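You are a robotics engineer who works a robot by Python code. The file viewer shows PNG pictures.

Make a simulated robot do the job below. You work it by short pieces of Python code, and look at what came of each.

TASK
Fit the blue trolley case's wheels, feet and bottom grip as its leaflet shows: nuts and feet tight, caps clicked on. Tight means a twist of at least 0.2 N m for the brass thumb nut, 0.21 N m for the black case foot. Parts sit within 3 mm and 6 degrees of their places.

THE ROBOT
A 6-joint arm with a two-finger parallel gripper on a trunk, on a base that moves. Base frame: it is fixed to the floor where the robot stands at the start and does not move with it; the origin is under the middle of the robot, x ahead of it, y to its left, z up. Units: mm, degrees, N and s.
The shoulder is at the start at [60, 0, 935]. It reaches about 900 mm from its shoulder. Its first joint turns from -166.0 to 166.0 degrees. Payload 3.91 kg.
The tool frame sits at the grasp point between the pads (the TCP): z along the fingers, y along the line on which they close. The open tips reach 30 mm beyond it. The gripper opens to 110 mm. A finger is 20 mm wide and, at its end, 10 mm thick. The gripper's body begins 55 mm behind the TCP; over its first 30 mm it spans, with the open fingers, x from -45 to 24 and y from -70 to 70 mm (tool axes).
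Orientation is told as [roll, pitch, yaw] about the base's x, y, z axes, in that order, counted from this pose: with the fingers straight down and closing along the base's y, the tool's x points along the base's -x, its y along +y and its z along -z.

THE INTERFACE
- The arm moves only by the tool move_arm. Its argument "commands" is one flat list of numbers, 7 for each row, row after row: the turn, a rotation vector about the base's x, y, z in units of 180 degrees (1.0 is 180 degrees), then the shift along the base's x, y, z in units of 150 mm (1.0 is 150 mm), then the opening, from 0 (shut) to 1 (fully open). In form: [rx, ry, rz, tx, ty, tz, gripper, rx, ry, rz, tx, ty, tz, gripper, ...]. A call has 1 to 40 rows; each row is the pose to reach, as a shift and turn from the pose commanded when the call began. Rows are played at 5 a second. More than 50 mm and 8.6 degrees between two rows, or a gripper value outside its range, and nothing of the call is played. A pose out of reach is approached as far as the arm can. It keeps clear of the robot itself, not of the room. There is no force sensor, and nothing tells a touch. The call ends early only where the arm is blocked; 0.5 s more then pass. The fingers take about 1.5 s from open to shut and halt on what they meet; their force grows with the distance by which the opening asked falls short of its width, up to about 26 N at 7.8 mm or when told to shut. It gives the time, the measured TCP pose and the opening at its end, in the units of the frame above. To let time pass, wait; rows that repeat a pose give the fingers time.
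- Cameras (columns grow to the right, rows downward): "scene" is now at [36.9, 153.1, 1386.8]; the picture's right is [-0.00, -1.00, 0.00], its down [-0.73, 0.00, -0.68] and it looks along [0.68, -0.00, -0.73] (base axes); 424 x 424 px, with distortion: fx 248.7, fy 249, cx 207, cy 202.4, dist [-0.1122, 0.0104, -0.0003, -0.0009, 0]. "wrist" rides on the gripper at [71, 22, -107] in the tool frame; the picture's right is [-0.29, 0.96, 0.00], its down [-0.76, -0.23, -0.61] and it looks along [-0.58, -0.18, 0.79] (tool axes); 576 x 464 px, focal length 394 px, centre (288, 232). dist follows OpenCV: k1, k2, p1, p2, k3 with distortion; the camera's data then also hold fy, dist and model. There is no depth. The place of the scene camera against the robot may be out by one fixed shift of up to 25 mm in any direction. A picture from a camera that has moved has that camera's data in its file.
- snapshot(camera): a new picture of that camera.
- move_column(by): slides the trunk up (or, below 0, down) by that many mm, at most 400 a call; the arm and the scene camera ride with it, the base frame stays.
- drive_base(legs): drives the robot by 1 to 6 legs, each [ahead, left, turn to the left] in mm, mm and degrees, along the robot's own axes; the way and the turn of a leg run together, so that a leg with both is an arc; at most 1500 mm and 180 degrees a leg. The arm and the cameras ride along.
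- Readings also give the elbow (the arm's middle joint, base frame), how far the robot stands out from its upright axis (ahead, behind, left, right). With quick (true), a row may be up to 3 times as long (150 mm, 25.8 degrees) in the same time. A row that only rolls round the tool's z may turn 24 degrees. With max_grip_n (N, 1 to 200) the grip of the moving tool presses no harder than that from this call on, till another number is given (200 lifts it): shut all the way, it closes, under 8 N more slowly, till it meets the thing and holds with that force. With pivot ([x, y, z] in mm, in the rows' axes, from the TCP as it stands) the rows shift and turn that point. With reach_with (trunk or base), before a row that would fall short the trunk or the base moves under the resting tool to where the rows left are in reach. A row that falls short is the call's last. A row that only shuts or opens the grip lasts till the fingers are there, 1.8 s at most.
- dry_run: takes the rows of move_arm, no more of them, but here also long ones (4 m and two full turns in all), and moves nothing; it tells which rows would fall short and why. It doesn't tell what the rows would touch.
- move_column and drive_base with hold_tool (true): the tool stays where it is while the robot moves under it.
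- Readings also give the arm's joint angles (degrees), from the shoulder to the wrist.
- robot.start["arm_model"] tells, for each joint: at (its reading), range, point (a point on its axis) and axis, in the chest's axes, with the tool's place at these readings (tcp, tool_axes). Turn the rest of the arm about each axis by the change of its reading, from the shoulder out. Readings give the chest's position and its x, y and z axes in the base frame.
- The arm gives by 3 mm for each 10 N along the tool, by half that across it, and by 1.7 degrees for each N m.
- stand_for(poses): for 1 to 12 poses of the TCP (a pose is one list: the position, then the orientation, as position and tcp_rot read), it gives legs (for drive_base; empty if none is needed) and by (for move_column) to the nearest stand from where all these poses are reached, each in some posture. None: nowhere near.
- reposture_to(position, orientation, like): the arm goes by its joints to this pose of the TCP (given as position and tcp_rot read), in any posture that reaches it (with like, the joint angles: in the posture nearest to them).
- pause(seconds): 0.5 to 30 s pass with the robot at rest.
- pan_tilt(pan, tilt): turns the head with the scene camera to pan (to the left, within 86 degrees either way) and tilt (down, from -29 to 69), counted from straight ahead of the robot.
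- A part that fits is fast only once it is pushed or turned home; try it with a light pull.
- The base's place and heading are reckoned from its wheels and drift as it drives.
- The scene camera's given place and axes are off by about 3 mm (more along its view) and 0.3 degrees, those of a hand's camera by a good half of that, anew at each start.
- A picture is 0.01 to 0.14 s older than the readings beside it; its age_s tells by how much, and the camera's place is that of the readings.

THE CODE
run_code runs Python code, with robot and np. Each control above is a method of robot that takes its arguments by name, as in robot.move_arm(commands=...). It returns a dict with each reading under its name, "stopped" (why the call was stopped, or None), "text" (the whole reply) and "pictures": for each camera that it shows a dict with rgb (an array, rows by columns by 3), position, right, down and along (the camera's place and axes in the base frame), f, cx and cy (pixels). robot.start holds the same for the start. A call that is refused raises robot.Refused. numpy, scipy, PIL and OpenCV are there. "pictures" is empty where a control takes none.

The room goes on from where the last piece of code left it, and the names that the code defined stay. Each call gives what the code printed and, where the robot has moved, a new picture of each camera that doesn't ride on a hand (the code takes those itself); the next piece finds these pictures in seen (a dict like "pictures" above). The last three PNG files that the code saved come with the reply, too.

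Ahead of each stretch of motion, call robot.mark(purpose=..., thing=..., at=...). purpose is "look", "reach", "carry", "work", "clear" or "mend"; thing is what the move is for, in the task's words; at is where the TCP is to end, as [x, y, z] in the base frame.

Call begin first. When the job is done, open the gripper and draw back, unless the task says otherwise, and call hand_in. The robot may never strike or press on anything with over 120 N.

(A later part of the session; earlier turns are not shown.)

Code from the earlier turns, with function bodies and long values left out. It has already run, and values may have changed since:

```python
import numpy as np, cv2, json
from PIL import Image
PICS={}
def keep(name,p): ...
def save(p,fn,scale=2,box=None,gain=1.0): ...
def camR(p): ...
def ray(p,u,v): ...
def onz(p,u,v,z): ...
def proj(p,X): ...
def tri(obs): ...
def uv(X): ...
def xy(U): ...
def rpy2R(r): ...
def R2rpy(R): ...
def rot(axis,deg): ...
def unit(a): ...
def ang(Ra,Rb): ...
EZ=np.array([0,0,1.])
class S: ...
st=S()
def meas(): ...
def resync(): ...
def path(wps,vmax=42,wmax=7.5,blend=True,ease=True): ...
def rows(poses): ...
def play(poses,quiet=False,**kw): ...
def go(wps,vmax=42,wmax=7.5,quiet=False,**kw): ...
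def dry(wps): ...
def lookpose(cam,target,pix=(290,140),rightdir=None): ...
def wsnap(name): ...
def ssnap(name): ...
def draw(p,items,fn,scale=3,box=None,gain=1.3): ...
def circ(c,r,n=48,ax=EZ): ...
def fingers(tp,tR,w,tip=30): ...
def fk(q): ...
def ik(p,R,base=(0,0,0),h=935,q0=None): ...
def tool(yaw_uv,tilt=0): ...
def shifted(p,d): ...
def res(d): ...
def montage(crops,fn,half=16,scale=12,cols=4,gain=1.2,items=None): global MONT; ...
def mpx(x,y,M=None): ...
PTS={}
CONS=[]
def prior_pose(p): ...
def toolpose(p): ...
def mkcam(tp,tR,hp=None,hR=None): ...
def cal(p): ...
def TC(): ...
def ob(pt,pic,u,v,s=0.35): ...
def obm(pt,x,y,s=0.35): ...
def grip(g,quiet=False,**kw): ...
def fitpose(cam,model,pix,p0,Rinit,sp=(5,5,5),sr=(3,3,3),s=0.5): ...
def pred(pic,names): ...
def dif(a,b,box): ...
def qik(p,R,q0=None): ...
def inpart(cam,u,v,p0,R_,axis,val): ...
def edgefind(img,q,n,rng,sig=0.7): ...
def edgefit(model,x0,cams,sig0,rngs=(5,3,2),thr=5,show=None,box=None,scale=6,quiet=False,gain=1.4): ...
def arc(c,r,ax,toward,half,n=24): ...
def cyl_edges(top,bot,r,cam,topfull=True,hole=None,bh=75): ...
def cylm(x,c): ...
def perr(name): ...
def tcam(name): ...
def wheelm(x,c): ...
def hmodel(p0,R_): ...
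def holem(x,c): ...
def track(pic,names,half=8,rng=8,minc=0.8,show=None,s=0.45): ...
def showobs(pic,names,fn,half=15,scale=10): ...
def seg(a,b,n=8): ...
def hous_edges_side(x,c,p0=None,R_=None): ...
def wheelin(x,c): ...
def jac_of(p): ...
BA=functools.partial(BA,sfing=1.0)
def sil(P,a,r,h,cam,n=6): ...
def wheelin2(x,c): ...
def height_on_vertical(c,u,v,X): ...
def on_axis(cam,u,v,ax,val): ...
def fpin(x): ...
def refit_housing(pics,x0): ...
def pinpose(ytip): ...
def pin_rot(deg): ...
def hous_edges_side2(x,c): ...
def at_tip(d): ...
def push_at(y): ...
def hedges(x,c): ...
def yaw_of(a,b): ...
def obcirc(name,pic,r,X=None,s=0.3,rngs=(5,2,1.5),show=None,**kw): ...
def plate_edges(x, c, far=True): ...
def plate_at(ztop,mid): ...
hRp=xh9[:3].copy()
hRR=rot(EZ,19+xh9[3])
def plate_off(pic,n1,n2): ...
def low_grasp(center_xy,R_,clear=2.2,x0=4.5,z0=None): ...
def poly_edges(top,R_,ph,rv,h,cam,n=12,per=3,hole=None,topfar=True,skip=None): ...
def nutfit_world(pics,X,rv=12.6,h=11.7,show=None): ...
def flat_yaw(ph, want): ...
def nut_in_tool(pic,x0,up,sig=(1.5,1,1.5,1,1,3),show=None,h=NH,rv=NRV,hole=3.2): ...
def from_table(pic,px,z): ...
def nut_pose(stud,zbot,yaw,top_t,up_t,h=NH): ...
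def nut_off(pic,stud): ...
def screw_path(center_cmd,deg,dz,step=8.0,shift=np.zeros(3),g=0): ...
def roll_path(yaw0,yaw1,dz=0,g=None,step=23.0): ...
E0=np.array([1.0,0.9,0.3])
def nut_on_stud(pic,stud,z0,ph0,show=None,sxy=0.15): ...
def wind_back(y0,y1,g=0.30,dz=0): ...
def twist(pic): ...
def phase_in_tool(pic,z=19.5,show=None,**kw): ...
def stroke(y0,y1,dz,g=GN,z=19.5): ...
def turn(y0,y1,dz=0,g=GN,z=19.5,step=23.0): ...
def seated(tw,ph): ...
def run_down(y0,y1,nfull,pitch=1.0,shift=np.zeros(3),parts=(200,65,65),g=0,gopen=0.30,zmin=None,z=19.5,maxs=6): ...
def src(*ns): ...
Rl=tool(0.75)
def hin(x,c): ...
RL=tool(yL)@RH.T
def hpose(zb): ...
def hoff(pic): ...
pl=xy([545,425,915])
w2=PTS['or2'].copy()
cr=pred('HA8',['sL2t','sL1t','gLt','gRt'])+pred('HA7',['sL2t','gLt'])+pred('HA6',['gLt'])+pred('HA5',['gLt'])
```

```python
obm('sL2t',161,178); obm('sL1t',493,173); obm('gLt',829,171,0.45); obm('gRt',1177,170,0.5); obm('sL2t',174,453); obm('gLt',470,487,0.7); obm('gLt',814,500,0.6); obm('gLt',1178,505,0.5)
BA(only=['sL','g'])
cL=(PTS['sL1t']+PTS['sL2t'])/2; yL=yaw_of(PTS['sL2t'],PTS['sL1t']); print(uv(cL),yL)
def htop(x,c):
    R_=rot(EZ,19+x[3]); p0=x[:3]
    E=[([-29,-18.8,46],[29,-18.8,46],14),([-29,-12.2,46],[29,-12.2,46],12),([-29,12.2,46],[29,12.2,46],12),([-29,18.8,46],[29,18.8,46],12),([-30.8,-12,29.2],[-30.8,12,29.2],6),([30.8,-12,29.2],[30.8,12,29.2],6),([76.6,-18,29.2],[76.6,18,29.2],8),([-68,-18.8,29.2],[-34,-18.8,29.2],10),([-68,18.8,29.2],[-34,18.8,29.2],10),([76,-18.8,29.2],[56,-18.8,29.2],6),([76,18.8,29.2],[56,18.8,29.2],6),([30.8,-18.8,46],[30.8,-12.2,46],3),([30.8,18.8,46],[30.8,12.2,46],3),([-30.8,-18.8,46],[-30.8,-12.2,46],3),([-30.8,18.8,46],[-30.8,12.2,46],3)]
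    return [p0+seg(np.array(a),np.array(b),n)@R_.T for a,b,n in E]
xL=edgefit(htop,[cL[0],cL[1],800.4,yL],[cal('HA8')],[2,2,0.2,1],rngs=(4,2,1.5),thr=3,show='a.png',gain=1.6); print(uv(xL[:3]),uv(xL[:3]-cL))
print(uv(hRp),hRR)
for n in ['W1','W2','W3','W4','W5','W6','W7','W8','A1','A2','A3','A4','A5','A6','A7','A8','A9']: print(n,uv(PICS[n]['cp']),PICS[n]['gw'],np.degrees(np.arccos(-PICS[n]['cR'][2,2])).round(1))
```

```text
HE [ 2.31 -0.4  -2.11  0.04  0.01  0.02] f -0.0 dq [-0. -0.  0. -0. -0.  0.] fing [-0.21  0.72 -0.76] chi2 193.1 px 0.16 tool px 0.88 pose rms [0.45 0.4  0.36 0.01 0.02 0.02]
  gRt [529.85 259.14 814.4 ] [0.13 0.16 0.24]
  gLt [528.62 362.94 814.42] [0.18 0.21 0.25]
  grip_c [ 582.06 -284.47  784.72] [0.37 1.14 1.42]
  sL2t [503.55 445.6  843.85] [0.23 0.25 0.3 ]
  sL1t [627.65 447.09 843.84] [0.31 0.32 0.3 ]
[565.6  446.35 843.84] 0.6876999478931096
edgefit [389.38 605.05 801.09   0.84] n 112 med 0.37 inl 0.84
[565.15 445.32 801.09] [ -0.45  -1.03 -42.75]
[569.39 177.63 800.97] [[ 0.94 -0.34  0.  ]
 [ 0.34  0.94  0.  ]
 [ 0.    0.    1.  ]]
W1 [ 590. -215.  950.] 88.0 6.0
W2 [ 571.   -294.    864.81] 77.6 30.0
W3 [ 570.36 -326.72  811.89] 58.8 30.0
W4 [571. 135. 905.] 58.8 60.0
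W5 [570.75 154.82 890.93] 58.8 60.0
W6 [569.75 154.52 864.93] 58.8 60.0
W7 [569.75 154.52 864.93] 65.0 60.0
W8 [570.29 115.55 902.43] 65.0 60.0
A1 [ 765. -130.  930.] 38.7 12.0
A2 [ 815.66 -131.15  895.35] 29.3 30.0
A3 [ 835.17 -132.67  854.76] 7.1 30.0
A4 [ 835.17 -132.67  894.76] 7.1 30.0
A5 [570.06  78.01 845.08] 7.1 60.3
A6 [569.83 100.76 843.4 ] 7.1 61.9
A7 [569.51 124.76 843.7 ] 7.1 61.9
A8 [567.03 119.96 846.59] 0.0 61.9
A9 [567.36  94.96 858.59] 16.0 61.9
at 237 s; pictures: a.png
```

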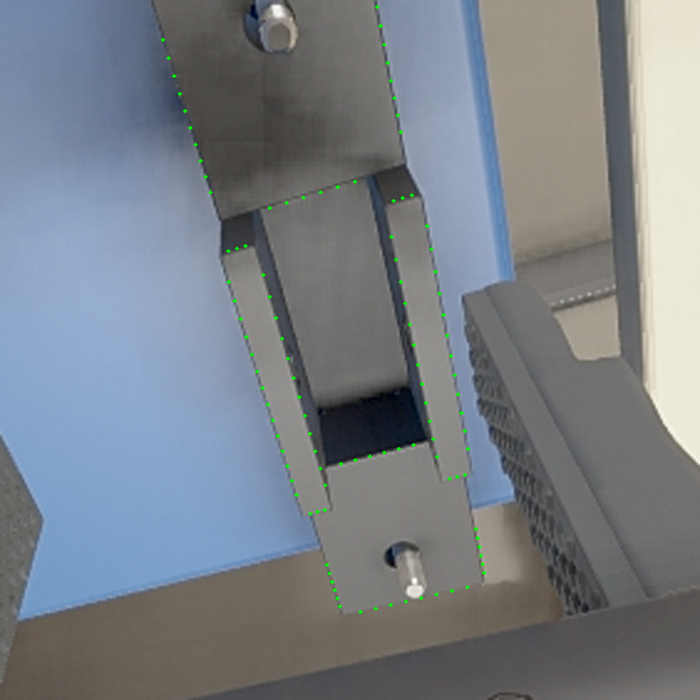

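```python
hLp=xL[:3].copy(); hLR=rot(EZ,19+xL[3])
Rw=tool(-45,30); pw=w2-Rw[:,2]*26
robot.mark(purpose='reach',thing='orange wheel (left)',at=pw.tolist())
wp=[(xy([560,330,928]),tool(-3),0.68),(xy([635,-10,930]),tool(-22,10),0.7),(xy([790,-235,910]),tool(-41,27),0.7),(pw-Rw[:,2]*60-E0,Rw,0.7,28)]
dry(wp)
go(wp)
wsnap('WB1'); save(PICS['WB1'],'a.png',2)
```

```text
22 every row is in reach
t 243.0 pos [900.7 -12.4 865.7] err [0.39 2.81 0.72] roterr [ 0.16 -0.08  0.4 ] w 76.6 j [17.5, 67.4, 0.0, 39.6, -17.8, 47.1, 36.2] chest 1003.9
at 243 s; pictures: scene, a.png
```

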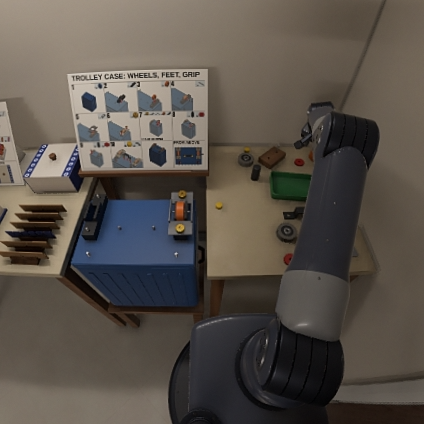

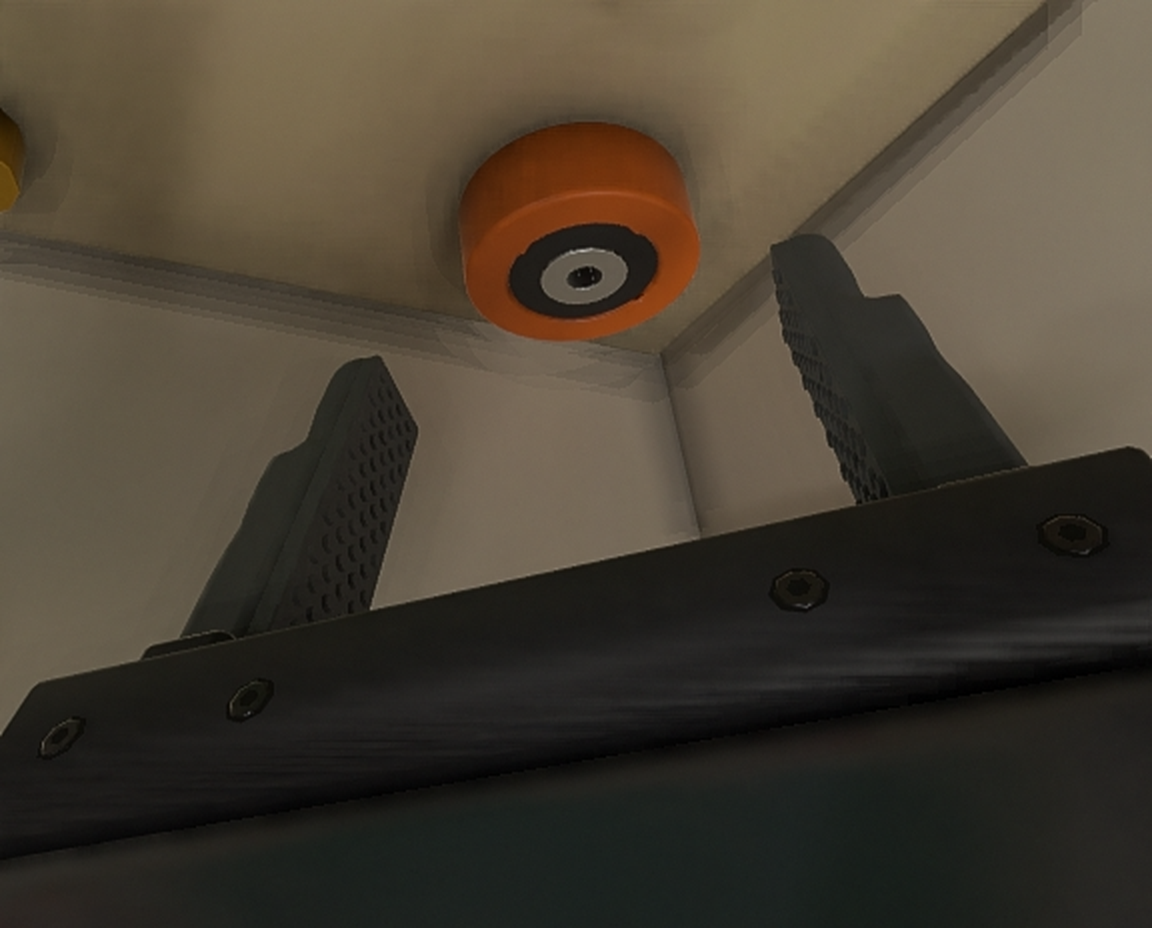

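```python
c=cal('WB1'); print(proj(c,[PTS['or2'],PTS['n3']]))
obcirc('or2','WB1',10,X=onz(c,583/2,277/2,801.6),show='a.png')
BA(only=['or','n3'])
tp,tR=toolpose(PICS['WB1']); w2=PTS['or2'].copy(); w2[2]=790.8; print(tR.T@(w2-tp),perr('WB1'))
print(uv(onz(cal('WB1'),662/2,353/2,780)))
print('first wheel grasp',uv(PICS['W3']['cp']),perr('W3'))
```

```text
[[291.02 139.78]
 [-30.22  87.81]]
  circ or2 WB1 r 11.11 dpx [0.59 0.3 ]
HE [ 2.31 -0.41 -2.1   0.04  0.01  0.02] f -0.0 dq [-0. -0.  0. -0. -0.  0.] fing [-0.21  0.71 -0.75] chi2 194.8 px 0.16 tool px 0.87 pose rms [0.45 0.41 0.36 0.01 0.02 0.02]
  or1 [ 571.51 -337.24  801.6 ] [0.31 0.63 0.48]
  n3 [ 746.18 -363.29  791.56] [0.25 0.45 0.39]
  or2 [ 877.97 -337.29  801.57] [0.54 0.37 0.47]
[-2.02 -1.01 87.35] [-0.9   2.51  0.49]
[ 945.24 -387.95  780.  ]
first wheel grasp [ 570.36 -326.72  811.89] [-0.28  0.81  1.14]
at 243 s; pictures: a.png
```

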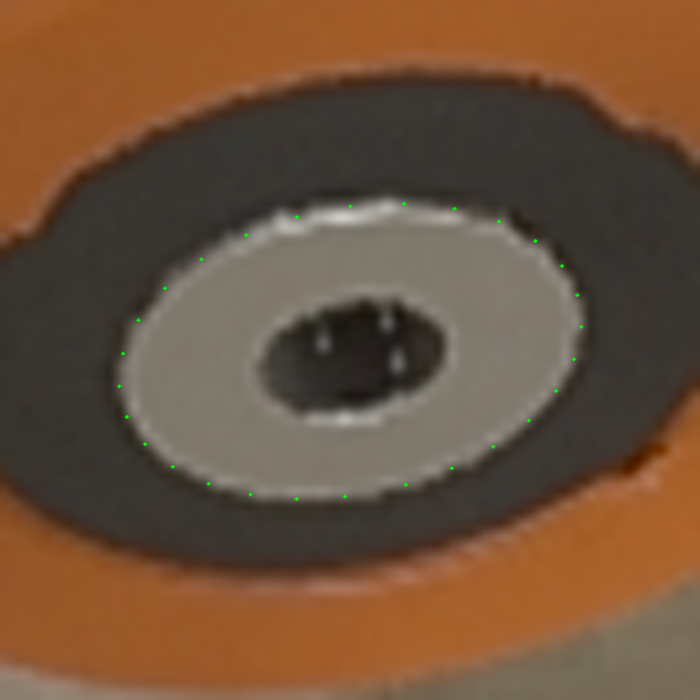

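```python
pt=w2-Rw@np.array([0.6,0,25.0]); e=(perr('WB1')+E0)/2; print(uv(pt),e)
go([(pt-e-Rw[:,2]*20,Rw,0.68,20),(pt-e,Rw,0.67,10)])
play([(st.p,st.R,0)]*3)
wsnap('WB2'); 
Image.fromarray(np.hstack([PICS['WB2']['rgb'],PICS['W3']['rgb']])).resize((2*864,696)).save('a.png')
```

```text
[ 869.5  -328.82  812.75] [0.05 1.71 0.4 ]
t 244.6 pos [929.1 -28.3 813.7] err [-0.03  1.23  1.35] roterr [0.22 0.45 0.1 ] w 74.3 j [18.8, 78.4, 0.0, 26.4, -16.6, 49.3, 34.1] chest 1003.9
t 245.7 pos [929.9 -28.7 813.5] err [0.77 0.83 1.15] roterr [ 0.32  0.06 -0.15] w 58.6 j [18.9, 78.1, 0.0, 27.0, -16.6, 48.7, 34.2] chest 1003.9
at 246 s; pictures: scene, a.png
```

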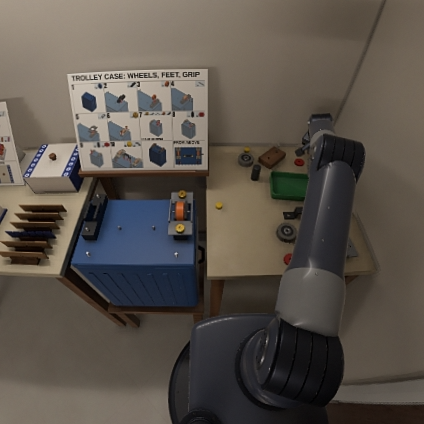

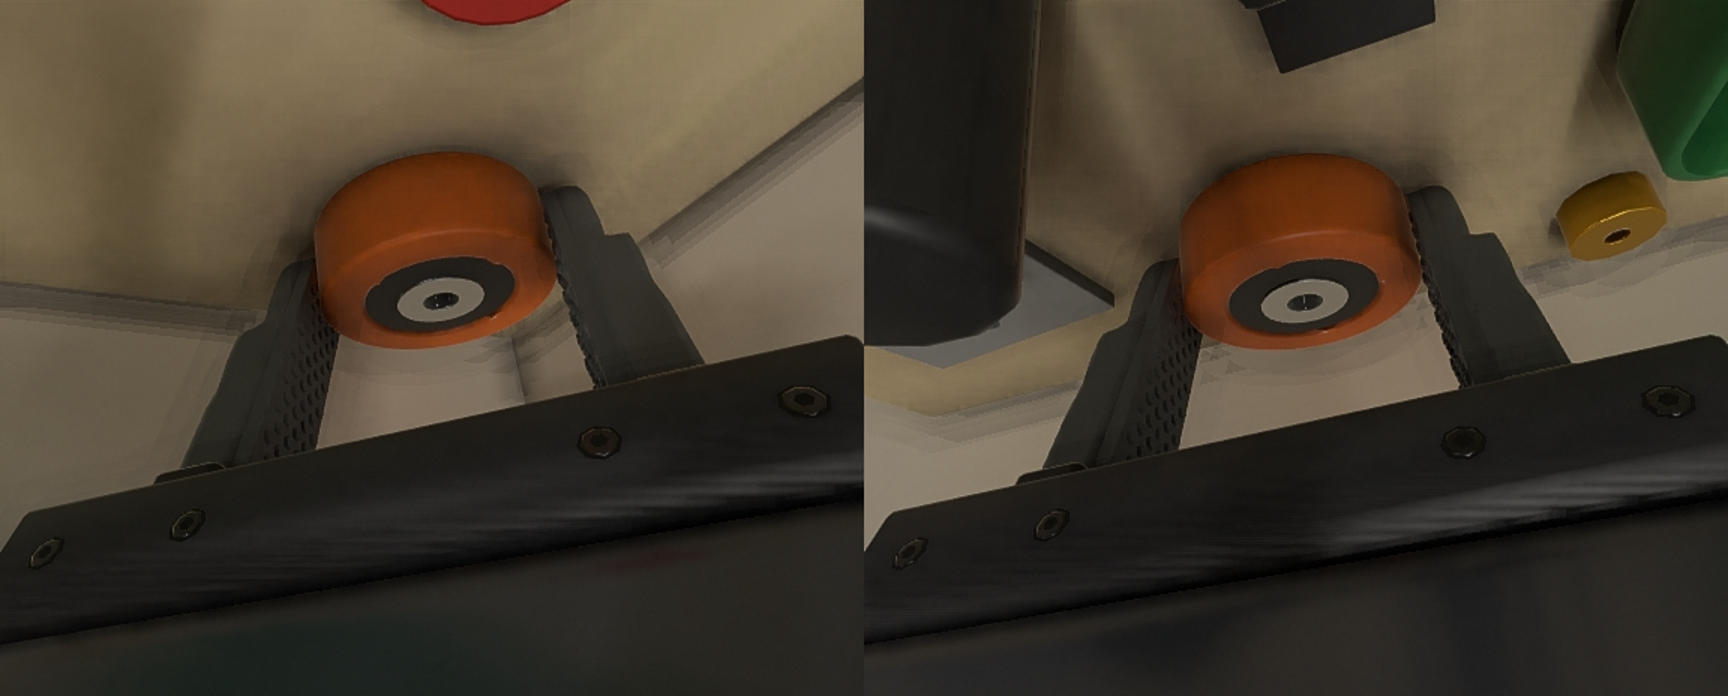

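```python
Rp=tool(-89.2,-60); WT=np.array([0.8,0,25.0])
def wpose(h): return hLp+[0,0,h]-Rp@WT
robot.mark(purpose='carry',thing='orange wheel (left)',at=wpose(53).tolist())
wp=[(st.p+[0,0,12]-Rw[:,2]*6,Rw,0,8),(st.p+[0,0,40]-Rw[:,2]*40,Rw,0,28),(xy([770,-210,925]),tool(-52,18),0),(xy([635,-10,945]),tool(-72,-12),0),(xy([572,250,945]),tool(-89.2,-52),0),(xy([566,405,915]),Rp,0,35),(wpose(82)-E0,Rp,0,18)]
dry(wp)
q=None
for w in wp: print(qik(w[0],w[1]))
```

```text
27 every row is in reach
(array([ 19.,  76.,  28., -17.,  49.,  34.]), np.float64(0.0), 665)
(array([ 18.,  68.,  34., -17.,  52.,  34.]), np.float64(0.0), 652)
(array([ 12.,  52.,  56., -13.,  59.,  46.]), np.float64(0.0), 589)
(array([ 1., 36., 79., 12., 69., 66.]), np.float64(0.0), 502)
(array([ -17.,   37.,   94., -113.,  -55., -118.]), np.float64(0.0), 433)
(array([ -34.,   49.,   83.,  -94.,  -47., -122.]), np.float64(0.0), 483)
(array([ -35.,   52.,   81.,  -92.,  -46., -123.]), np.float64(0.0), 491)
at 246 s; pictures: scene
```

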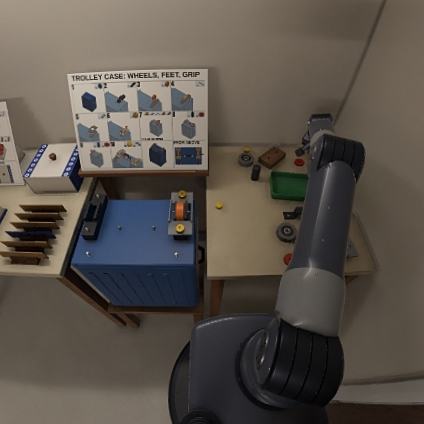

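```python
go(wp)
wsnap('WB3'); save(PICS['WB3'],'a.png',2)
print(dif('WB2','WB3',(240,170,345,225)))
```

```text
t 252.2 pos [396.6 584.3 895. ] err [0.75 0.89 0.4 ] roterr [0.21 0.02 0.01] w 58.5 j [-35.6, 52.4, 0.0, 81.2, 88.5, 45.6, 56.4] chest 1005.2
None
at 252 s; pictures: scene, a.png
```

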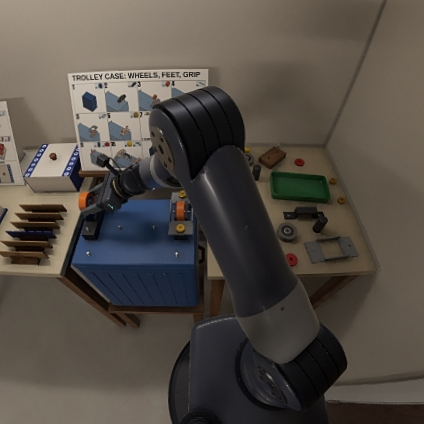

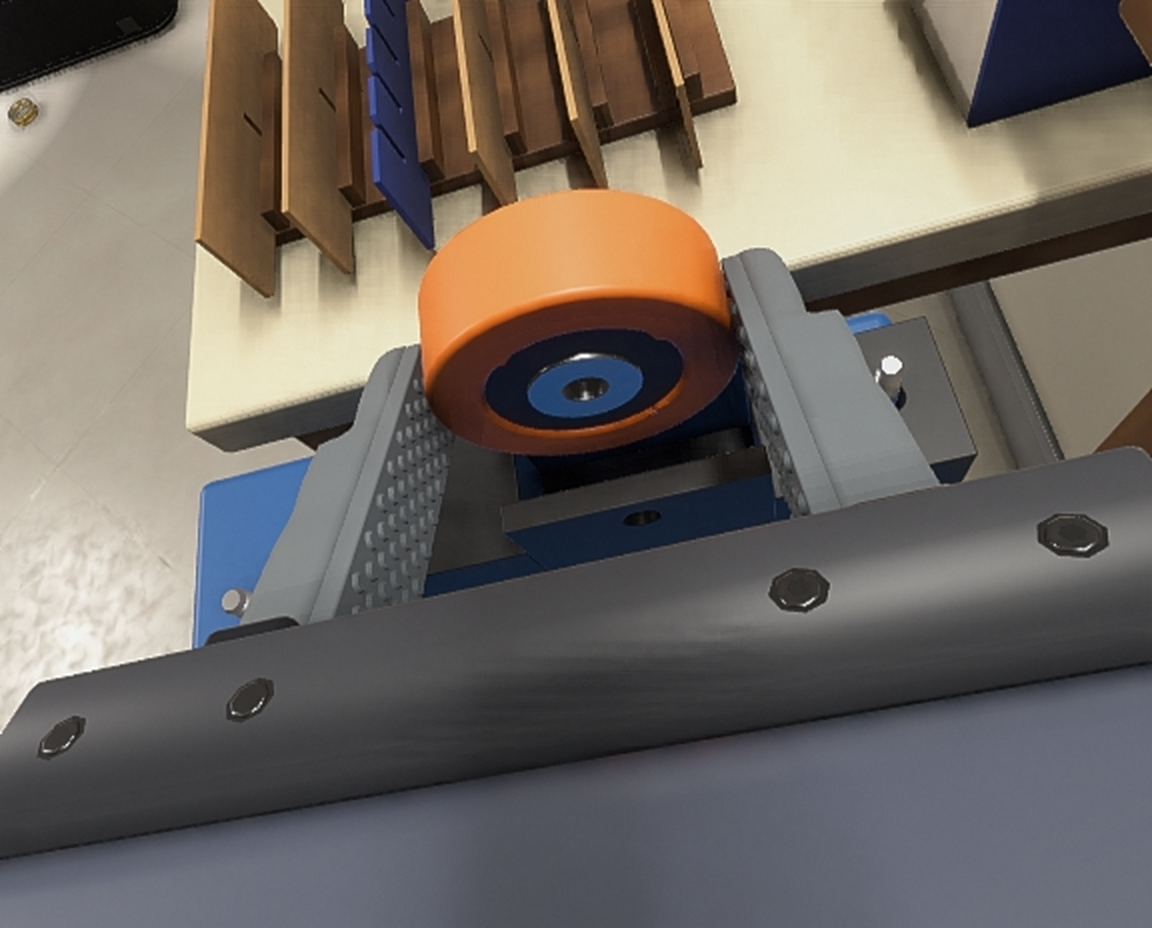

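```python
def wheel_t(x,c):
    a=rot([0,1,0],x[3])@rot([1,0,0],x[4])@np.array([-0.5*np.sign(0)+ -np.sin(np.radians(30)),0,-np.cos(np.radians(30))]); P=x[:3]; C=c['position']
    return [arc(P+a*11,11.1,a,C,172,30),arc(P+a*11,4.2,a,C,172,16),arc(P-a*9.6,29.6,a,C,70,24),arc(P+a*9.6,29.6,a,2*P-C,60,20)]+sil(P,a,29.9,6,c)
tp,tR=toolpose(PICS['WB2']); print(tR.T@EZ,tR.T@(w2-tp))
xs={}
for n in('WB2','WB3','W3','W5'):
    xs[n]=edgefit(wheel_t,[0.8,0,25,0,0],[tcam(n)],[3,1,3,5,2],rngs=(8,4,2,1.5),show='a.png' if n=='WB3' else ('b.png' if n=='WB2' else None))
PTS['fLt']=xy([439.6,434.8,815.6])
montage(pred('WB3',['sL1t','fLt']),'c.png',half=14,scale=12,cols=2)
```

```text
[-0.5   0.01 -0.87] [ 0.84  0.67 25.21]
edgefit [ 0.92  0.14 25.04 -1.6   0.49] n 102 med 0.29 inl 0.89
edgefit [ 2.53  0.3  26.91 -2.12 -0.14] n 102 med 0.35 inl 0.85
edgefit [ 0.92  0.18 24.42 -1.12  0.32] n 101 med 0.29 inl 0.98
edgefit [ 1.16  0.37 23.75 -1.54  0.2 ] n 102 med 0.32 inl 0.77
at 252 s; pictures: b.png, a.png, c.png
```

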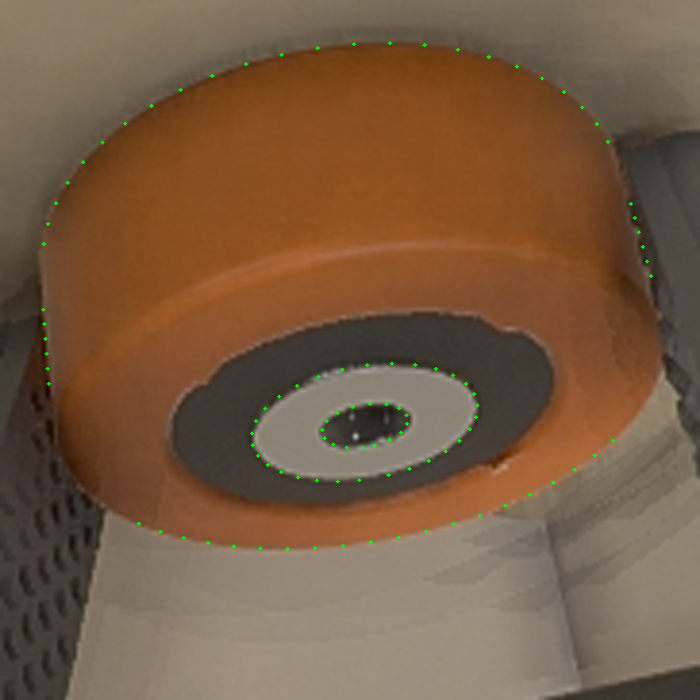

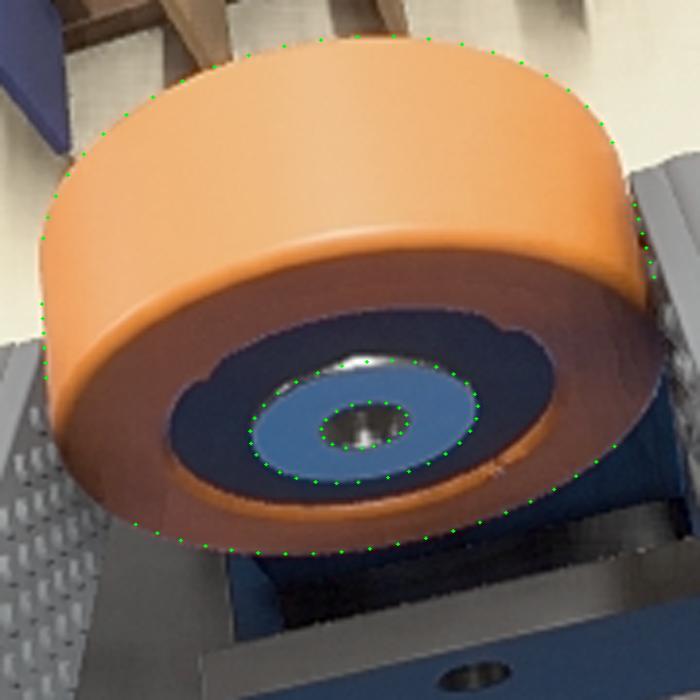

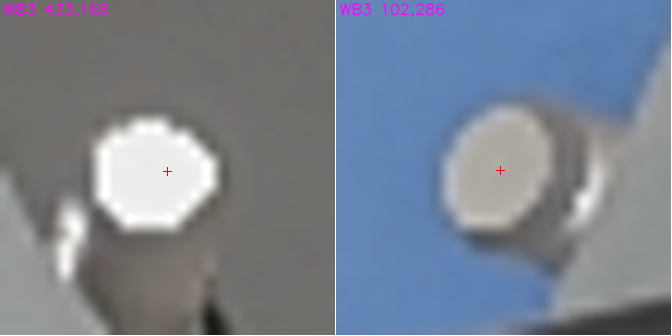

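```python
obm('sL1t',152,175); obm('fLt',497,168)
CONS.append(lambda D:(D['fLt'][2]-D['fRt'][2])/0.2)
BA(only=['sL','f'])
tp,tR=toolpose(PICS['WB3']); WT=xs['WB3'][:3]
a=rot([0,1,0],xs['WB3'][3]+1.4)@np.array([-.5,0,-.866])
o=hLR.T@(tp+tR@WT-hLp); print('wheel in housing frame',o,'axis',hLR.T@tR@a,perr('WB3'))
tp5,tR5=toolpose(PICS['W5']); print('first time',hRR.T@(tp5+tR5@xs['W5'][:3]-hRp), uv(PICS['W6']['cp']-PICS['W5']['cp']))
def hside3(x,c):
    R_=rot(EZ,19+x[3]); p0=x[:3]
    E=[([-29,-18.8,46],[29,-18.8,46],16),([-29,-12.2,46],[29,-12.2,46],12),([-30.8,-18.8,46],[-30.8,-12.2,46],3),([76.6,-18,29.2],[76.6,18,29.2],8),([76.6,18.8,29.2],[62,18.8,29.2],4),([-30.8,-18.8,46],[-30.8,-18.8,29],4),([-58,-18.8,29.2],[-33,-18.8,29.2],8)]
    return [p0+seg(np.array(a),np.array(b),n)@R_.T for a,b,n in E]+[arc(p0+R_@[0,-18.8,36.2],4.5,R_[:,1],p0+[0,0,100],175,24)]
x=edgefit(hside3,xL,[cal('WB3')],[1,1,0.3,0.4],rngs=(3,2,1.5),thr=3,show='a.png',gain=1.7); print(hLR.T@(x[:3]-hLp))
```

```text
HE [ 2.32 -0.41 -2.12  0.04  0.01  0.01] f -0.0 dq [-0. -0.  0. -0. -0.  0.] fing [-0.21  0.73 -0.73] chi2 195.8 px 0.16 tool px 0.85 pose rms [0.44 0.4  0.36 0.01 0.02 0.02]
  fLt [439.58 434.88 815.51] [0.32 0.33 0.3 ]
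  fRt [442.65 185.06 815.53] [0.17 0.15 0.24]
  sL2t [503.47 445.6  843.86] [0.21 0.24 0.29]
  sL1t [627.5  447.1  843.83] [0.26 0.29 0.29]
wheel in housing frame [-0.31  3.24 82.  ] axis [-0.   -1.    0.01] [ 0.18  1.33 -0.32]
first time [ 1.89 -1.7  79.72] [ -1.   -0.3 -26. ]
edgefit [389.8  604.75 801.75   0.62] n 78 med 0.36 inl 0.9
[ 0.3  -0.43  0.66]
at 252 s; pictures: a.png
```

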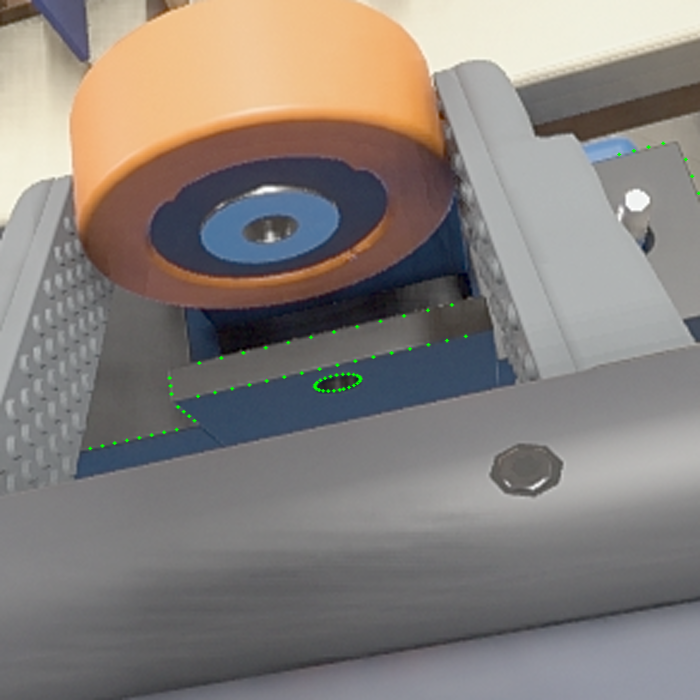

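```python
pc=st.p+hLR@[0.4,-3.4,0]
go([(pc+[0,0,-3],Rp,0,4),(pc+[0,0,-12],Rp,0,5),(pc+[0,0,-29],Rp,0,9)])
wsnap('WB4'); save(PICS['WB4'],'a.png',2)
xs['WB4']=edgefit(wheel_t,xs['WB3'],[tcam('WB4')],[3,1,3,5,2],rngs=(4,2,1.5))
print(dif('WB3','WB4',(250,165,340,215)))
```

```text
t 253.7 pos [398.6 580.  867.1] err [ 1.22 -0.34  1.5 ] roterr [ 0.28  0.1  -0.  ] w 58.5 j [-35.1, 55.6, 0.0, 81.4, 91.6, 46.0, 51.7] chest 1005.2
edgefit [ 2.95  0.52 26.71 -0.02 -0.68] n 98 med 0.43 inl 0.7
(array([-0.08, -0.26], dtype=float32), 0.759)
at 254 s; pictures: scene, a.png
```

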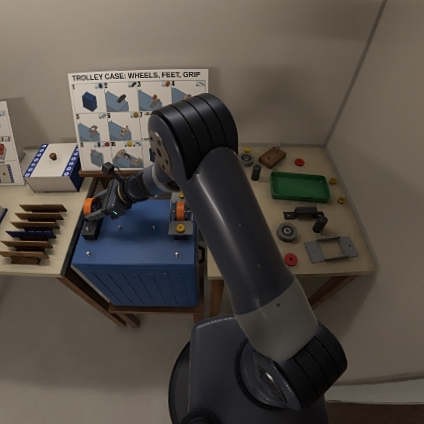

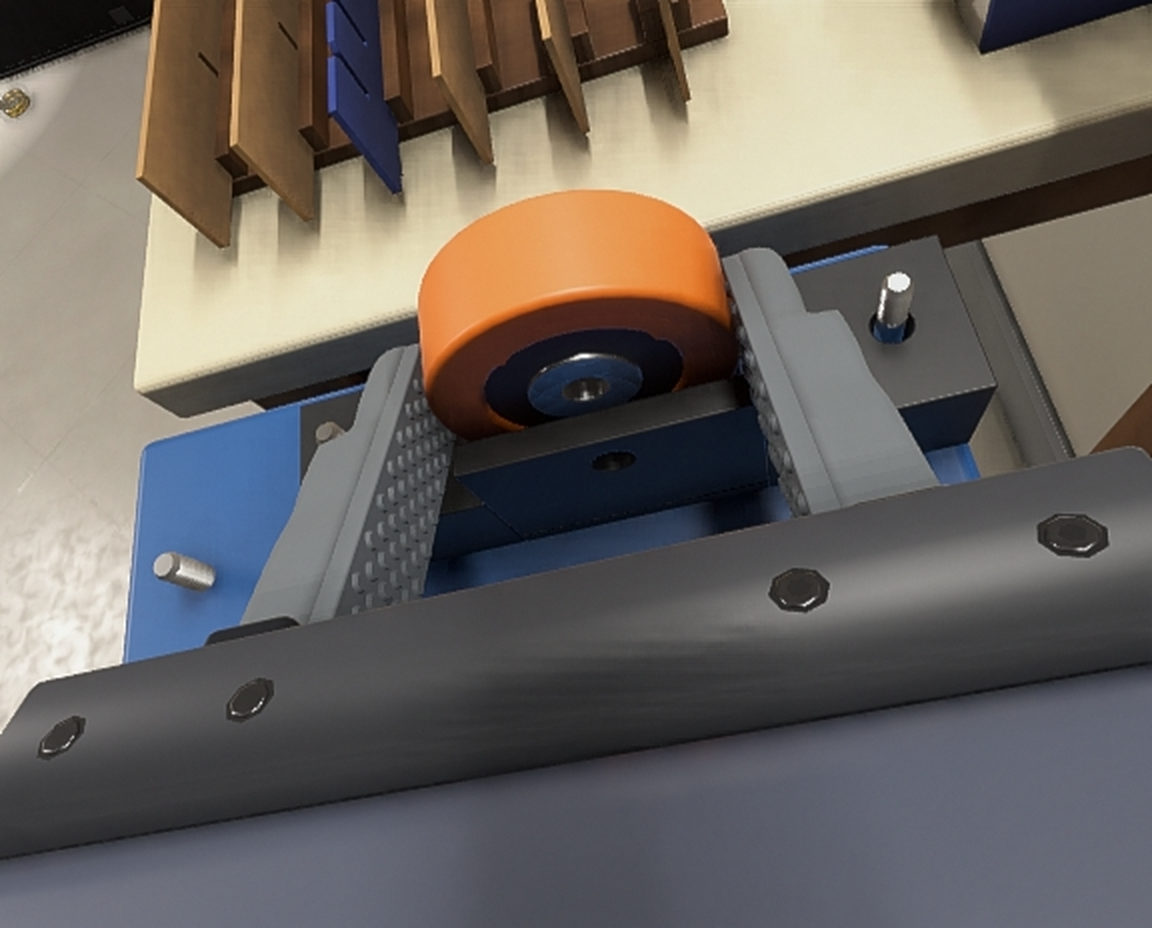

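```python
robot.mark(purpose='clear',thing='orange wheel (left)',at=(st.p-Rp[:,2]*45+[0,0,15]).tolist())
grip(0.59,quiet=True)
go([(st.p-Rp[:,2]*45+[0,0,15],Rp,0.59,22)])
wsnap('WB5'); save(PICS['WB5'],'a.png',2); save(PICS['W8'],'b.png',2)
```

```text
t 255.8 pos [410.9 542.5 905.2] err [ 0.32 -1.18  2.1 ] roterr [-0.39 -0.09 -0.01] w 65.1 j [-31.3, 48.7, 0.0, 86.2, 86.3, 48.4, 54.8] chest 1005.2
at 256 s; pictures: scene, a.png, b.png
```

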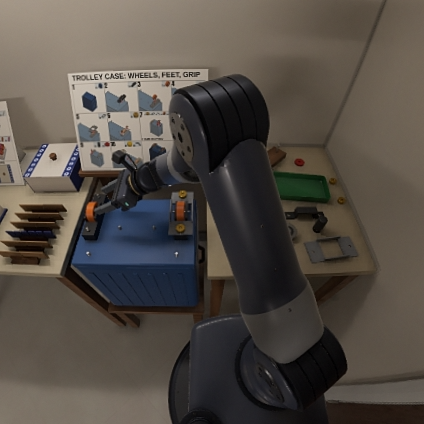

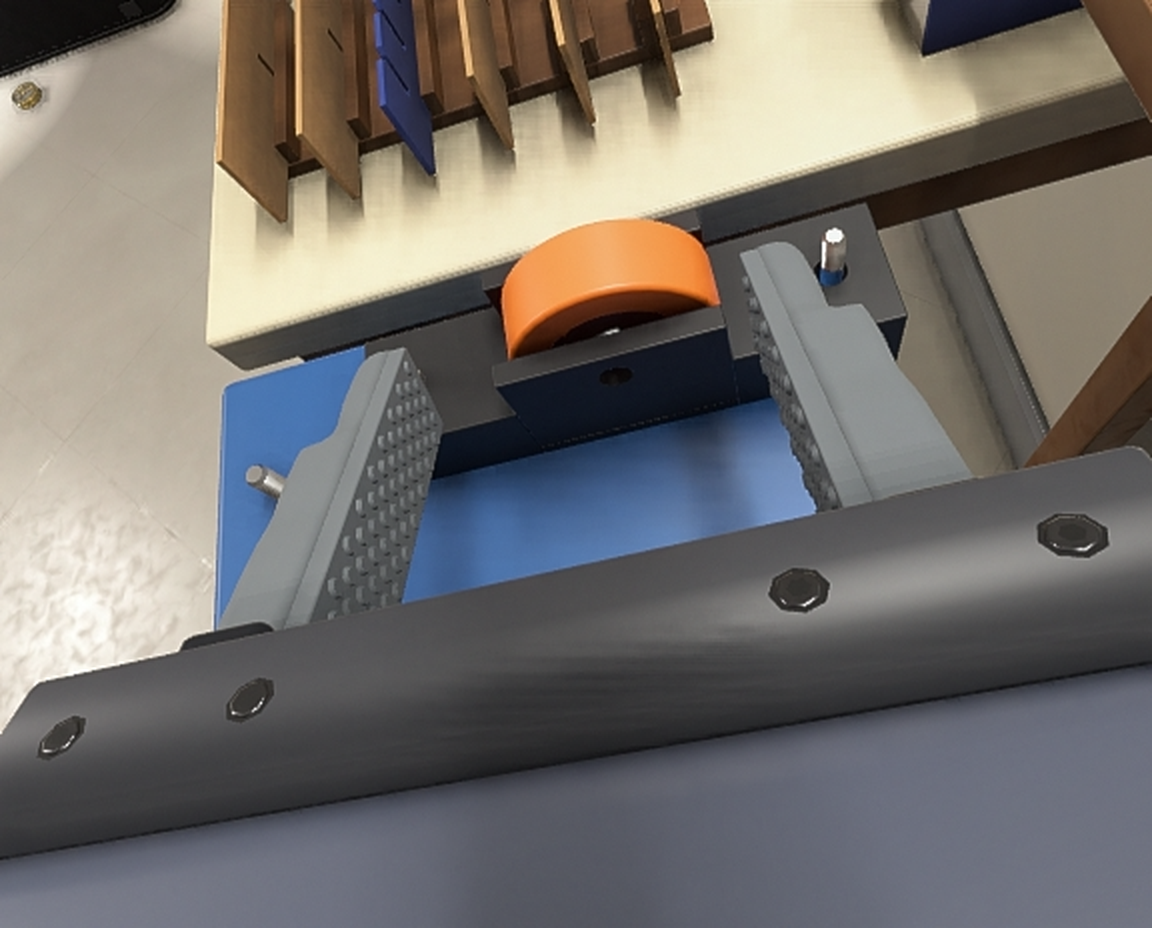

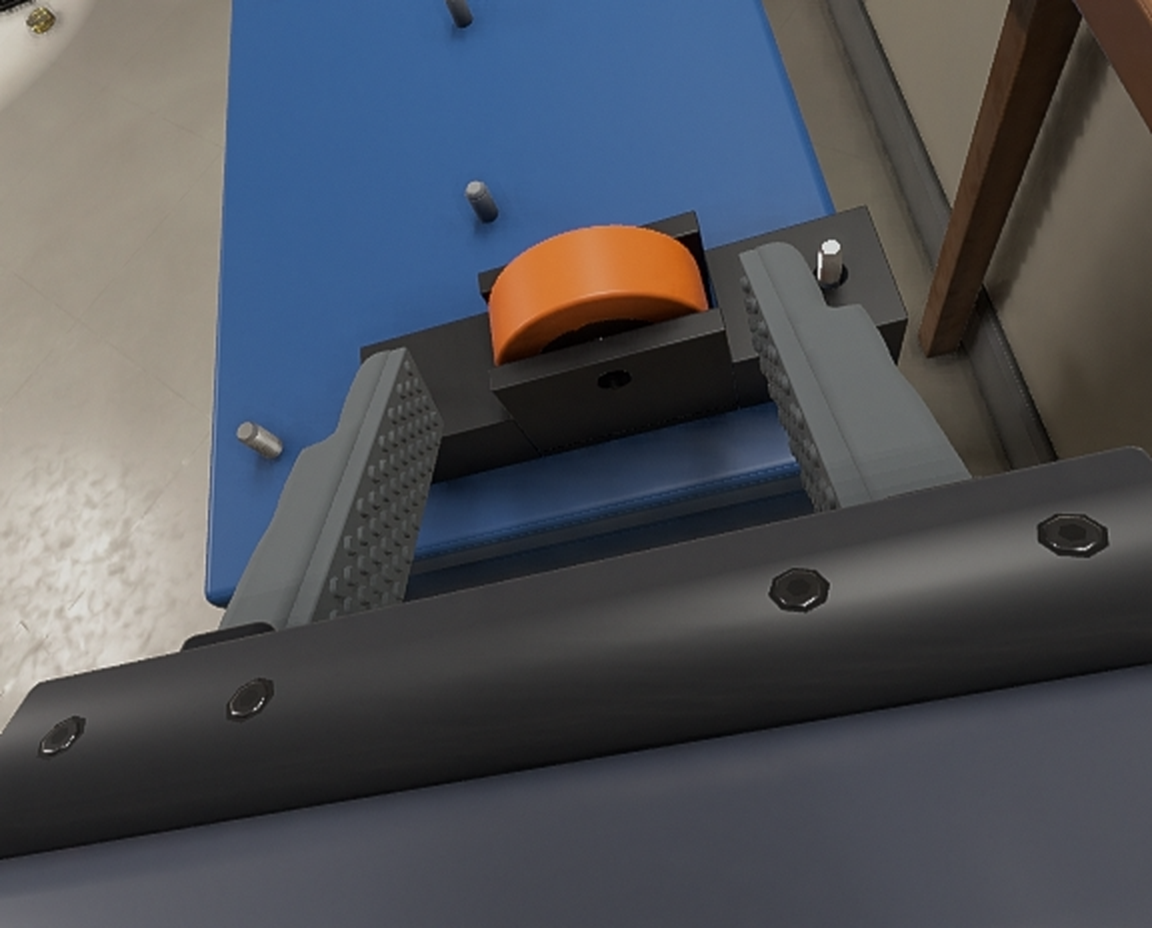

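```python
track('WB4',['sL1t','fLt']); track('WB5',['sL1t','fLt'])
montage(pred('WB4',['sL1t','fLt','sL2t'])+pred('WB5',['sL1t','fLt']),'c.png',half=14,scale=12,cols=3)
```

```text
trk WB4 sL1t 0.96 [0.25 0.5 ] WB3 
  trk WB4 fLt 0.94 [-0.25  0.  ] WB3 
  trk WB5 sL1t 0.94 [-1.   -0.25] WB4 
  trk WB5 fLt 0.84 [-1.5   0.25] WB4
at 256 s; pictures: c.png
```

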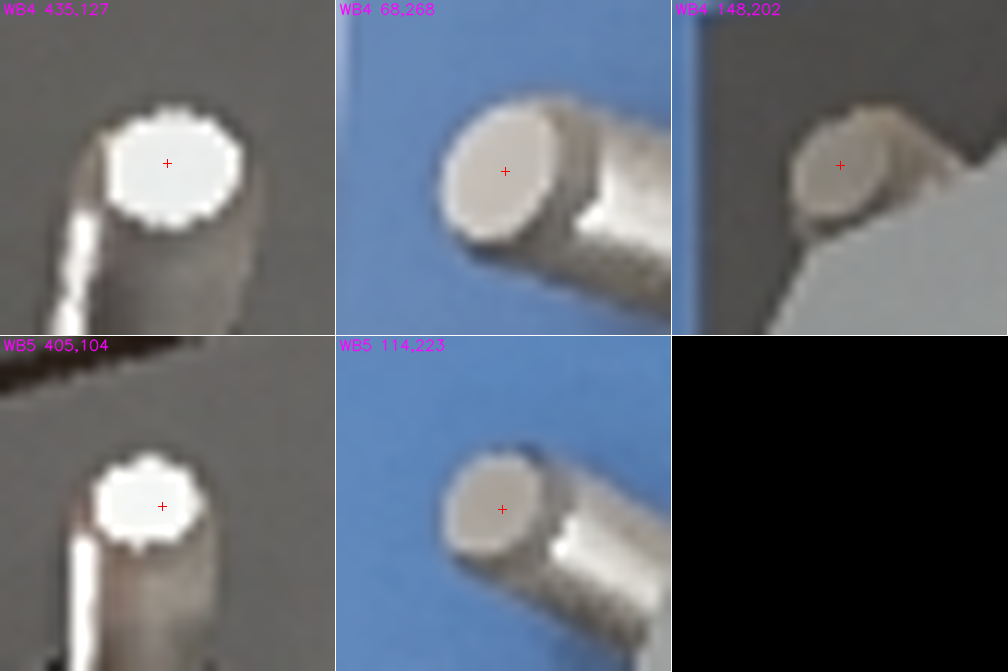

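```python
obm('sL2t',841,167); obm('sL1t',147,501); obm('fLt',492,505)
BA(only=['sL','f'])
def hside4(x,c):
    R_=rot(EZ,19+x[3]); p0=x[:3]
    E=[([-29,-18.8,46],[29,-18.8,46],16),([-29,-12.2,46],[29,-12.2,46],12),([-30.8,-18.8,46],[-30.8,-12.2,46],3),([30.8,-18.8,46],[30.8,-12.2,46],3),([76.6,-18,29.2],[76.6,18,29.2],8),([76.6,18.8,29.2],[52,18.8,29.2],6),([-30.8,-18.8,46],[-30.8,-18.8,29],4),([-55,-18.8,29.2],[-33,-18.8,29.2],6),([-55,-18.8,0],[35,-18.8,0],14),([-70,18.8,29.2],[-40,18.8,29.2],6),([22,18.8,46],[30.8,18.8,46],3)]
    return [p0+seg(np.array(a),np.array(b),n)@R_.T for a,b,n in E]+[arc(p0+R_@[0,-18.8,36.2],4.5,R_[:,1],p0+[0,0,100],175,24)]
def wheelin(hp,hR):
    def m(x,c):
        P=hp+hR@x[:3]; a=hR@rot([1,0,0],x[3])@rot([0,0,1],x[4])@[0,1,0]; top=c['position']
        return [arc(P-a*x[6],x[5],a,P+[0,0,100],62,24),arc(P+a*x[6],x[5],a,top,72,30)]+sil(P,a,x[5]+0.25,x[6]*0.6,c)
    return m
for n,x0 in(('W8',np.r_[hRp,0.8]),('WB5',xL)):
    x=edgefit(hside4,x0,[cal(n)],[1,1,0.3,0.4],rngs=(3,2,1.5),thr=3,show='a.png',gain=1.7); print(n,uv(x[:3]),x[3])
    xw=edgefit(wheelin(x[:3],rot(EZ,19+x[3])),[0,0,34,0,0,29.6,9.6],[cal(n)],[2,0.7,2,1,1,0.1,0.1],rngs=(6,3,1.5),thr=4,show='b.png')
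xL=x; hLp=xL[:3].copy(); hLR=rot(EZ,19+xL[3])
```

```text
HE [ 2.33 -0.41 -2.14  0.04  0.01  0.01] f -0.0 dq [-0.  0.  0. -0. -0.  0.] fing [-0.21  0.73 -0.74] chi2 197.9 px 0.16 tool px 0.84 pose rms [0.44 0.4  0.36 0.01 0.02 0.02]
  fLt [439.5  434.92 815.56] [0.28 0.25 0.29]
  fRt [442.65 185.04 815.55] [0.17 0.14 0.23]
  sL2t [503.43 445.61 843.87] [0.19 0.22 0.26]
  sL1t [627.44 447.11 843.85] [0.22 0.27 0.27]
edgefit [480.68 353.33 801.35   1.02] n 105 med 0.46 inl 0.9
W8 [569.53 177.59 801.35] 1.018887882474959
edgefit [-1.41 -0.69 33.79  0.19 -0.66 29.62 10.4 ] n 66 med 0.15 inl 1.0
edgefit [389.02 604.22 801.76   0.82] n 105 med 0.37 inl 0.85
WB5 [564.54 444.65 801.76] 0.8243025808732392
edgefit [ 1.56 -0.3  33.49  0.59 -0.22 29.61 10.69] n 66 med 0.14 inl 1.0
at 256 s; pictures: a.png, b.png
```

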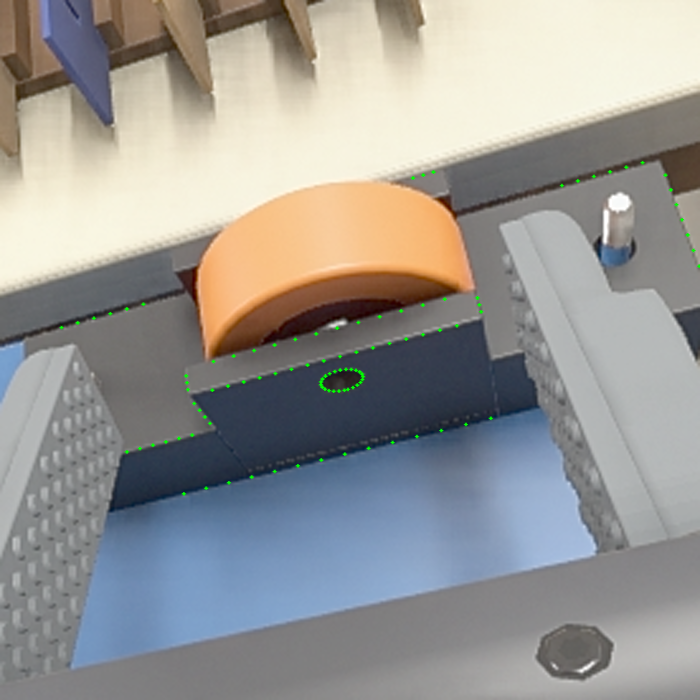

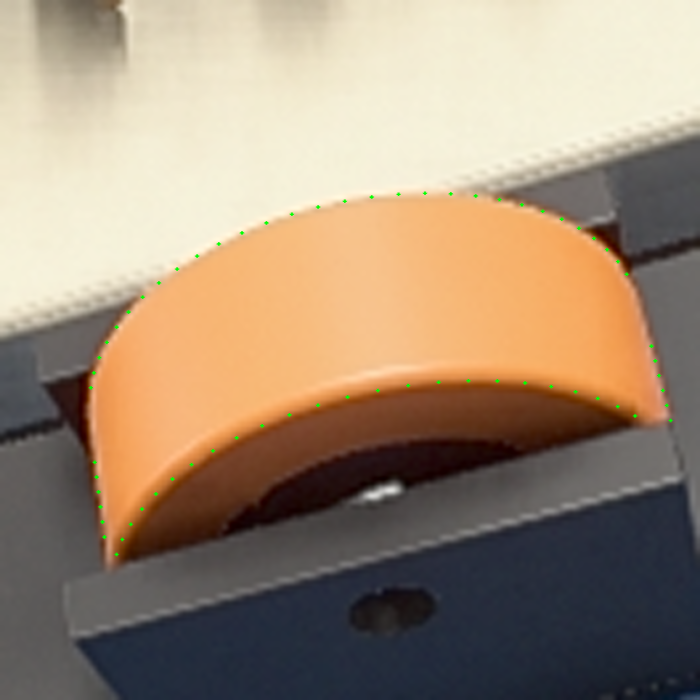

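```python
Rq=tool(-10,30); PE0=np.array([5.5,0,30])-15*np.array([0.5,0,0.866])
pq=PTS['pin2t']-Rq@PE0
robot.mark(purpose='reach',thing='axle pin (left)',at=pq.tolist())
wp=[(xy([572,300,940]),tool(-86,-50),0.5),(xy([650,0,950]),tool(-50,-5),0.35),(xy([800,-135,925]),tool(-15,25),0.28),(pq-Rq[:,2]*45-E0,Rq,0.27,25)]
dry(wp)
go(wp)
wsnap('AB1'); save(PICS['AB1'],'a.png',2)
montage(pred('AB1',['pin2t','pin2h','blk3']),'c.png',half=16,scale=12,cols=3)
```

```text
20 every row is in reach
t 261.2 pos [855.1 119.6 893.9] err [1.16 0.27 1.53] roterr [0.05 0.21 0.05] w 30.0 j [10.3, 57.2, 0.0, 55.0, 0.6, 37.8, -0.9] chest 1004.3
at 261 s; pictures: scene, a.png, c.png
```

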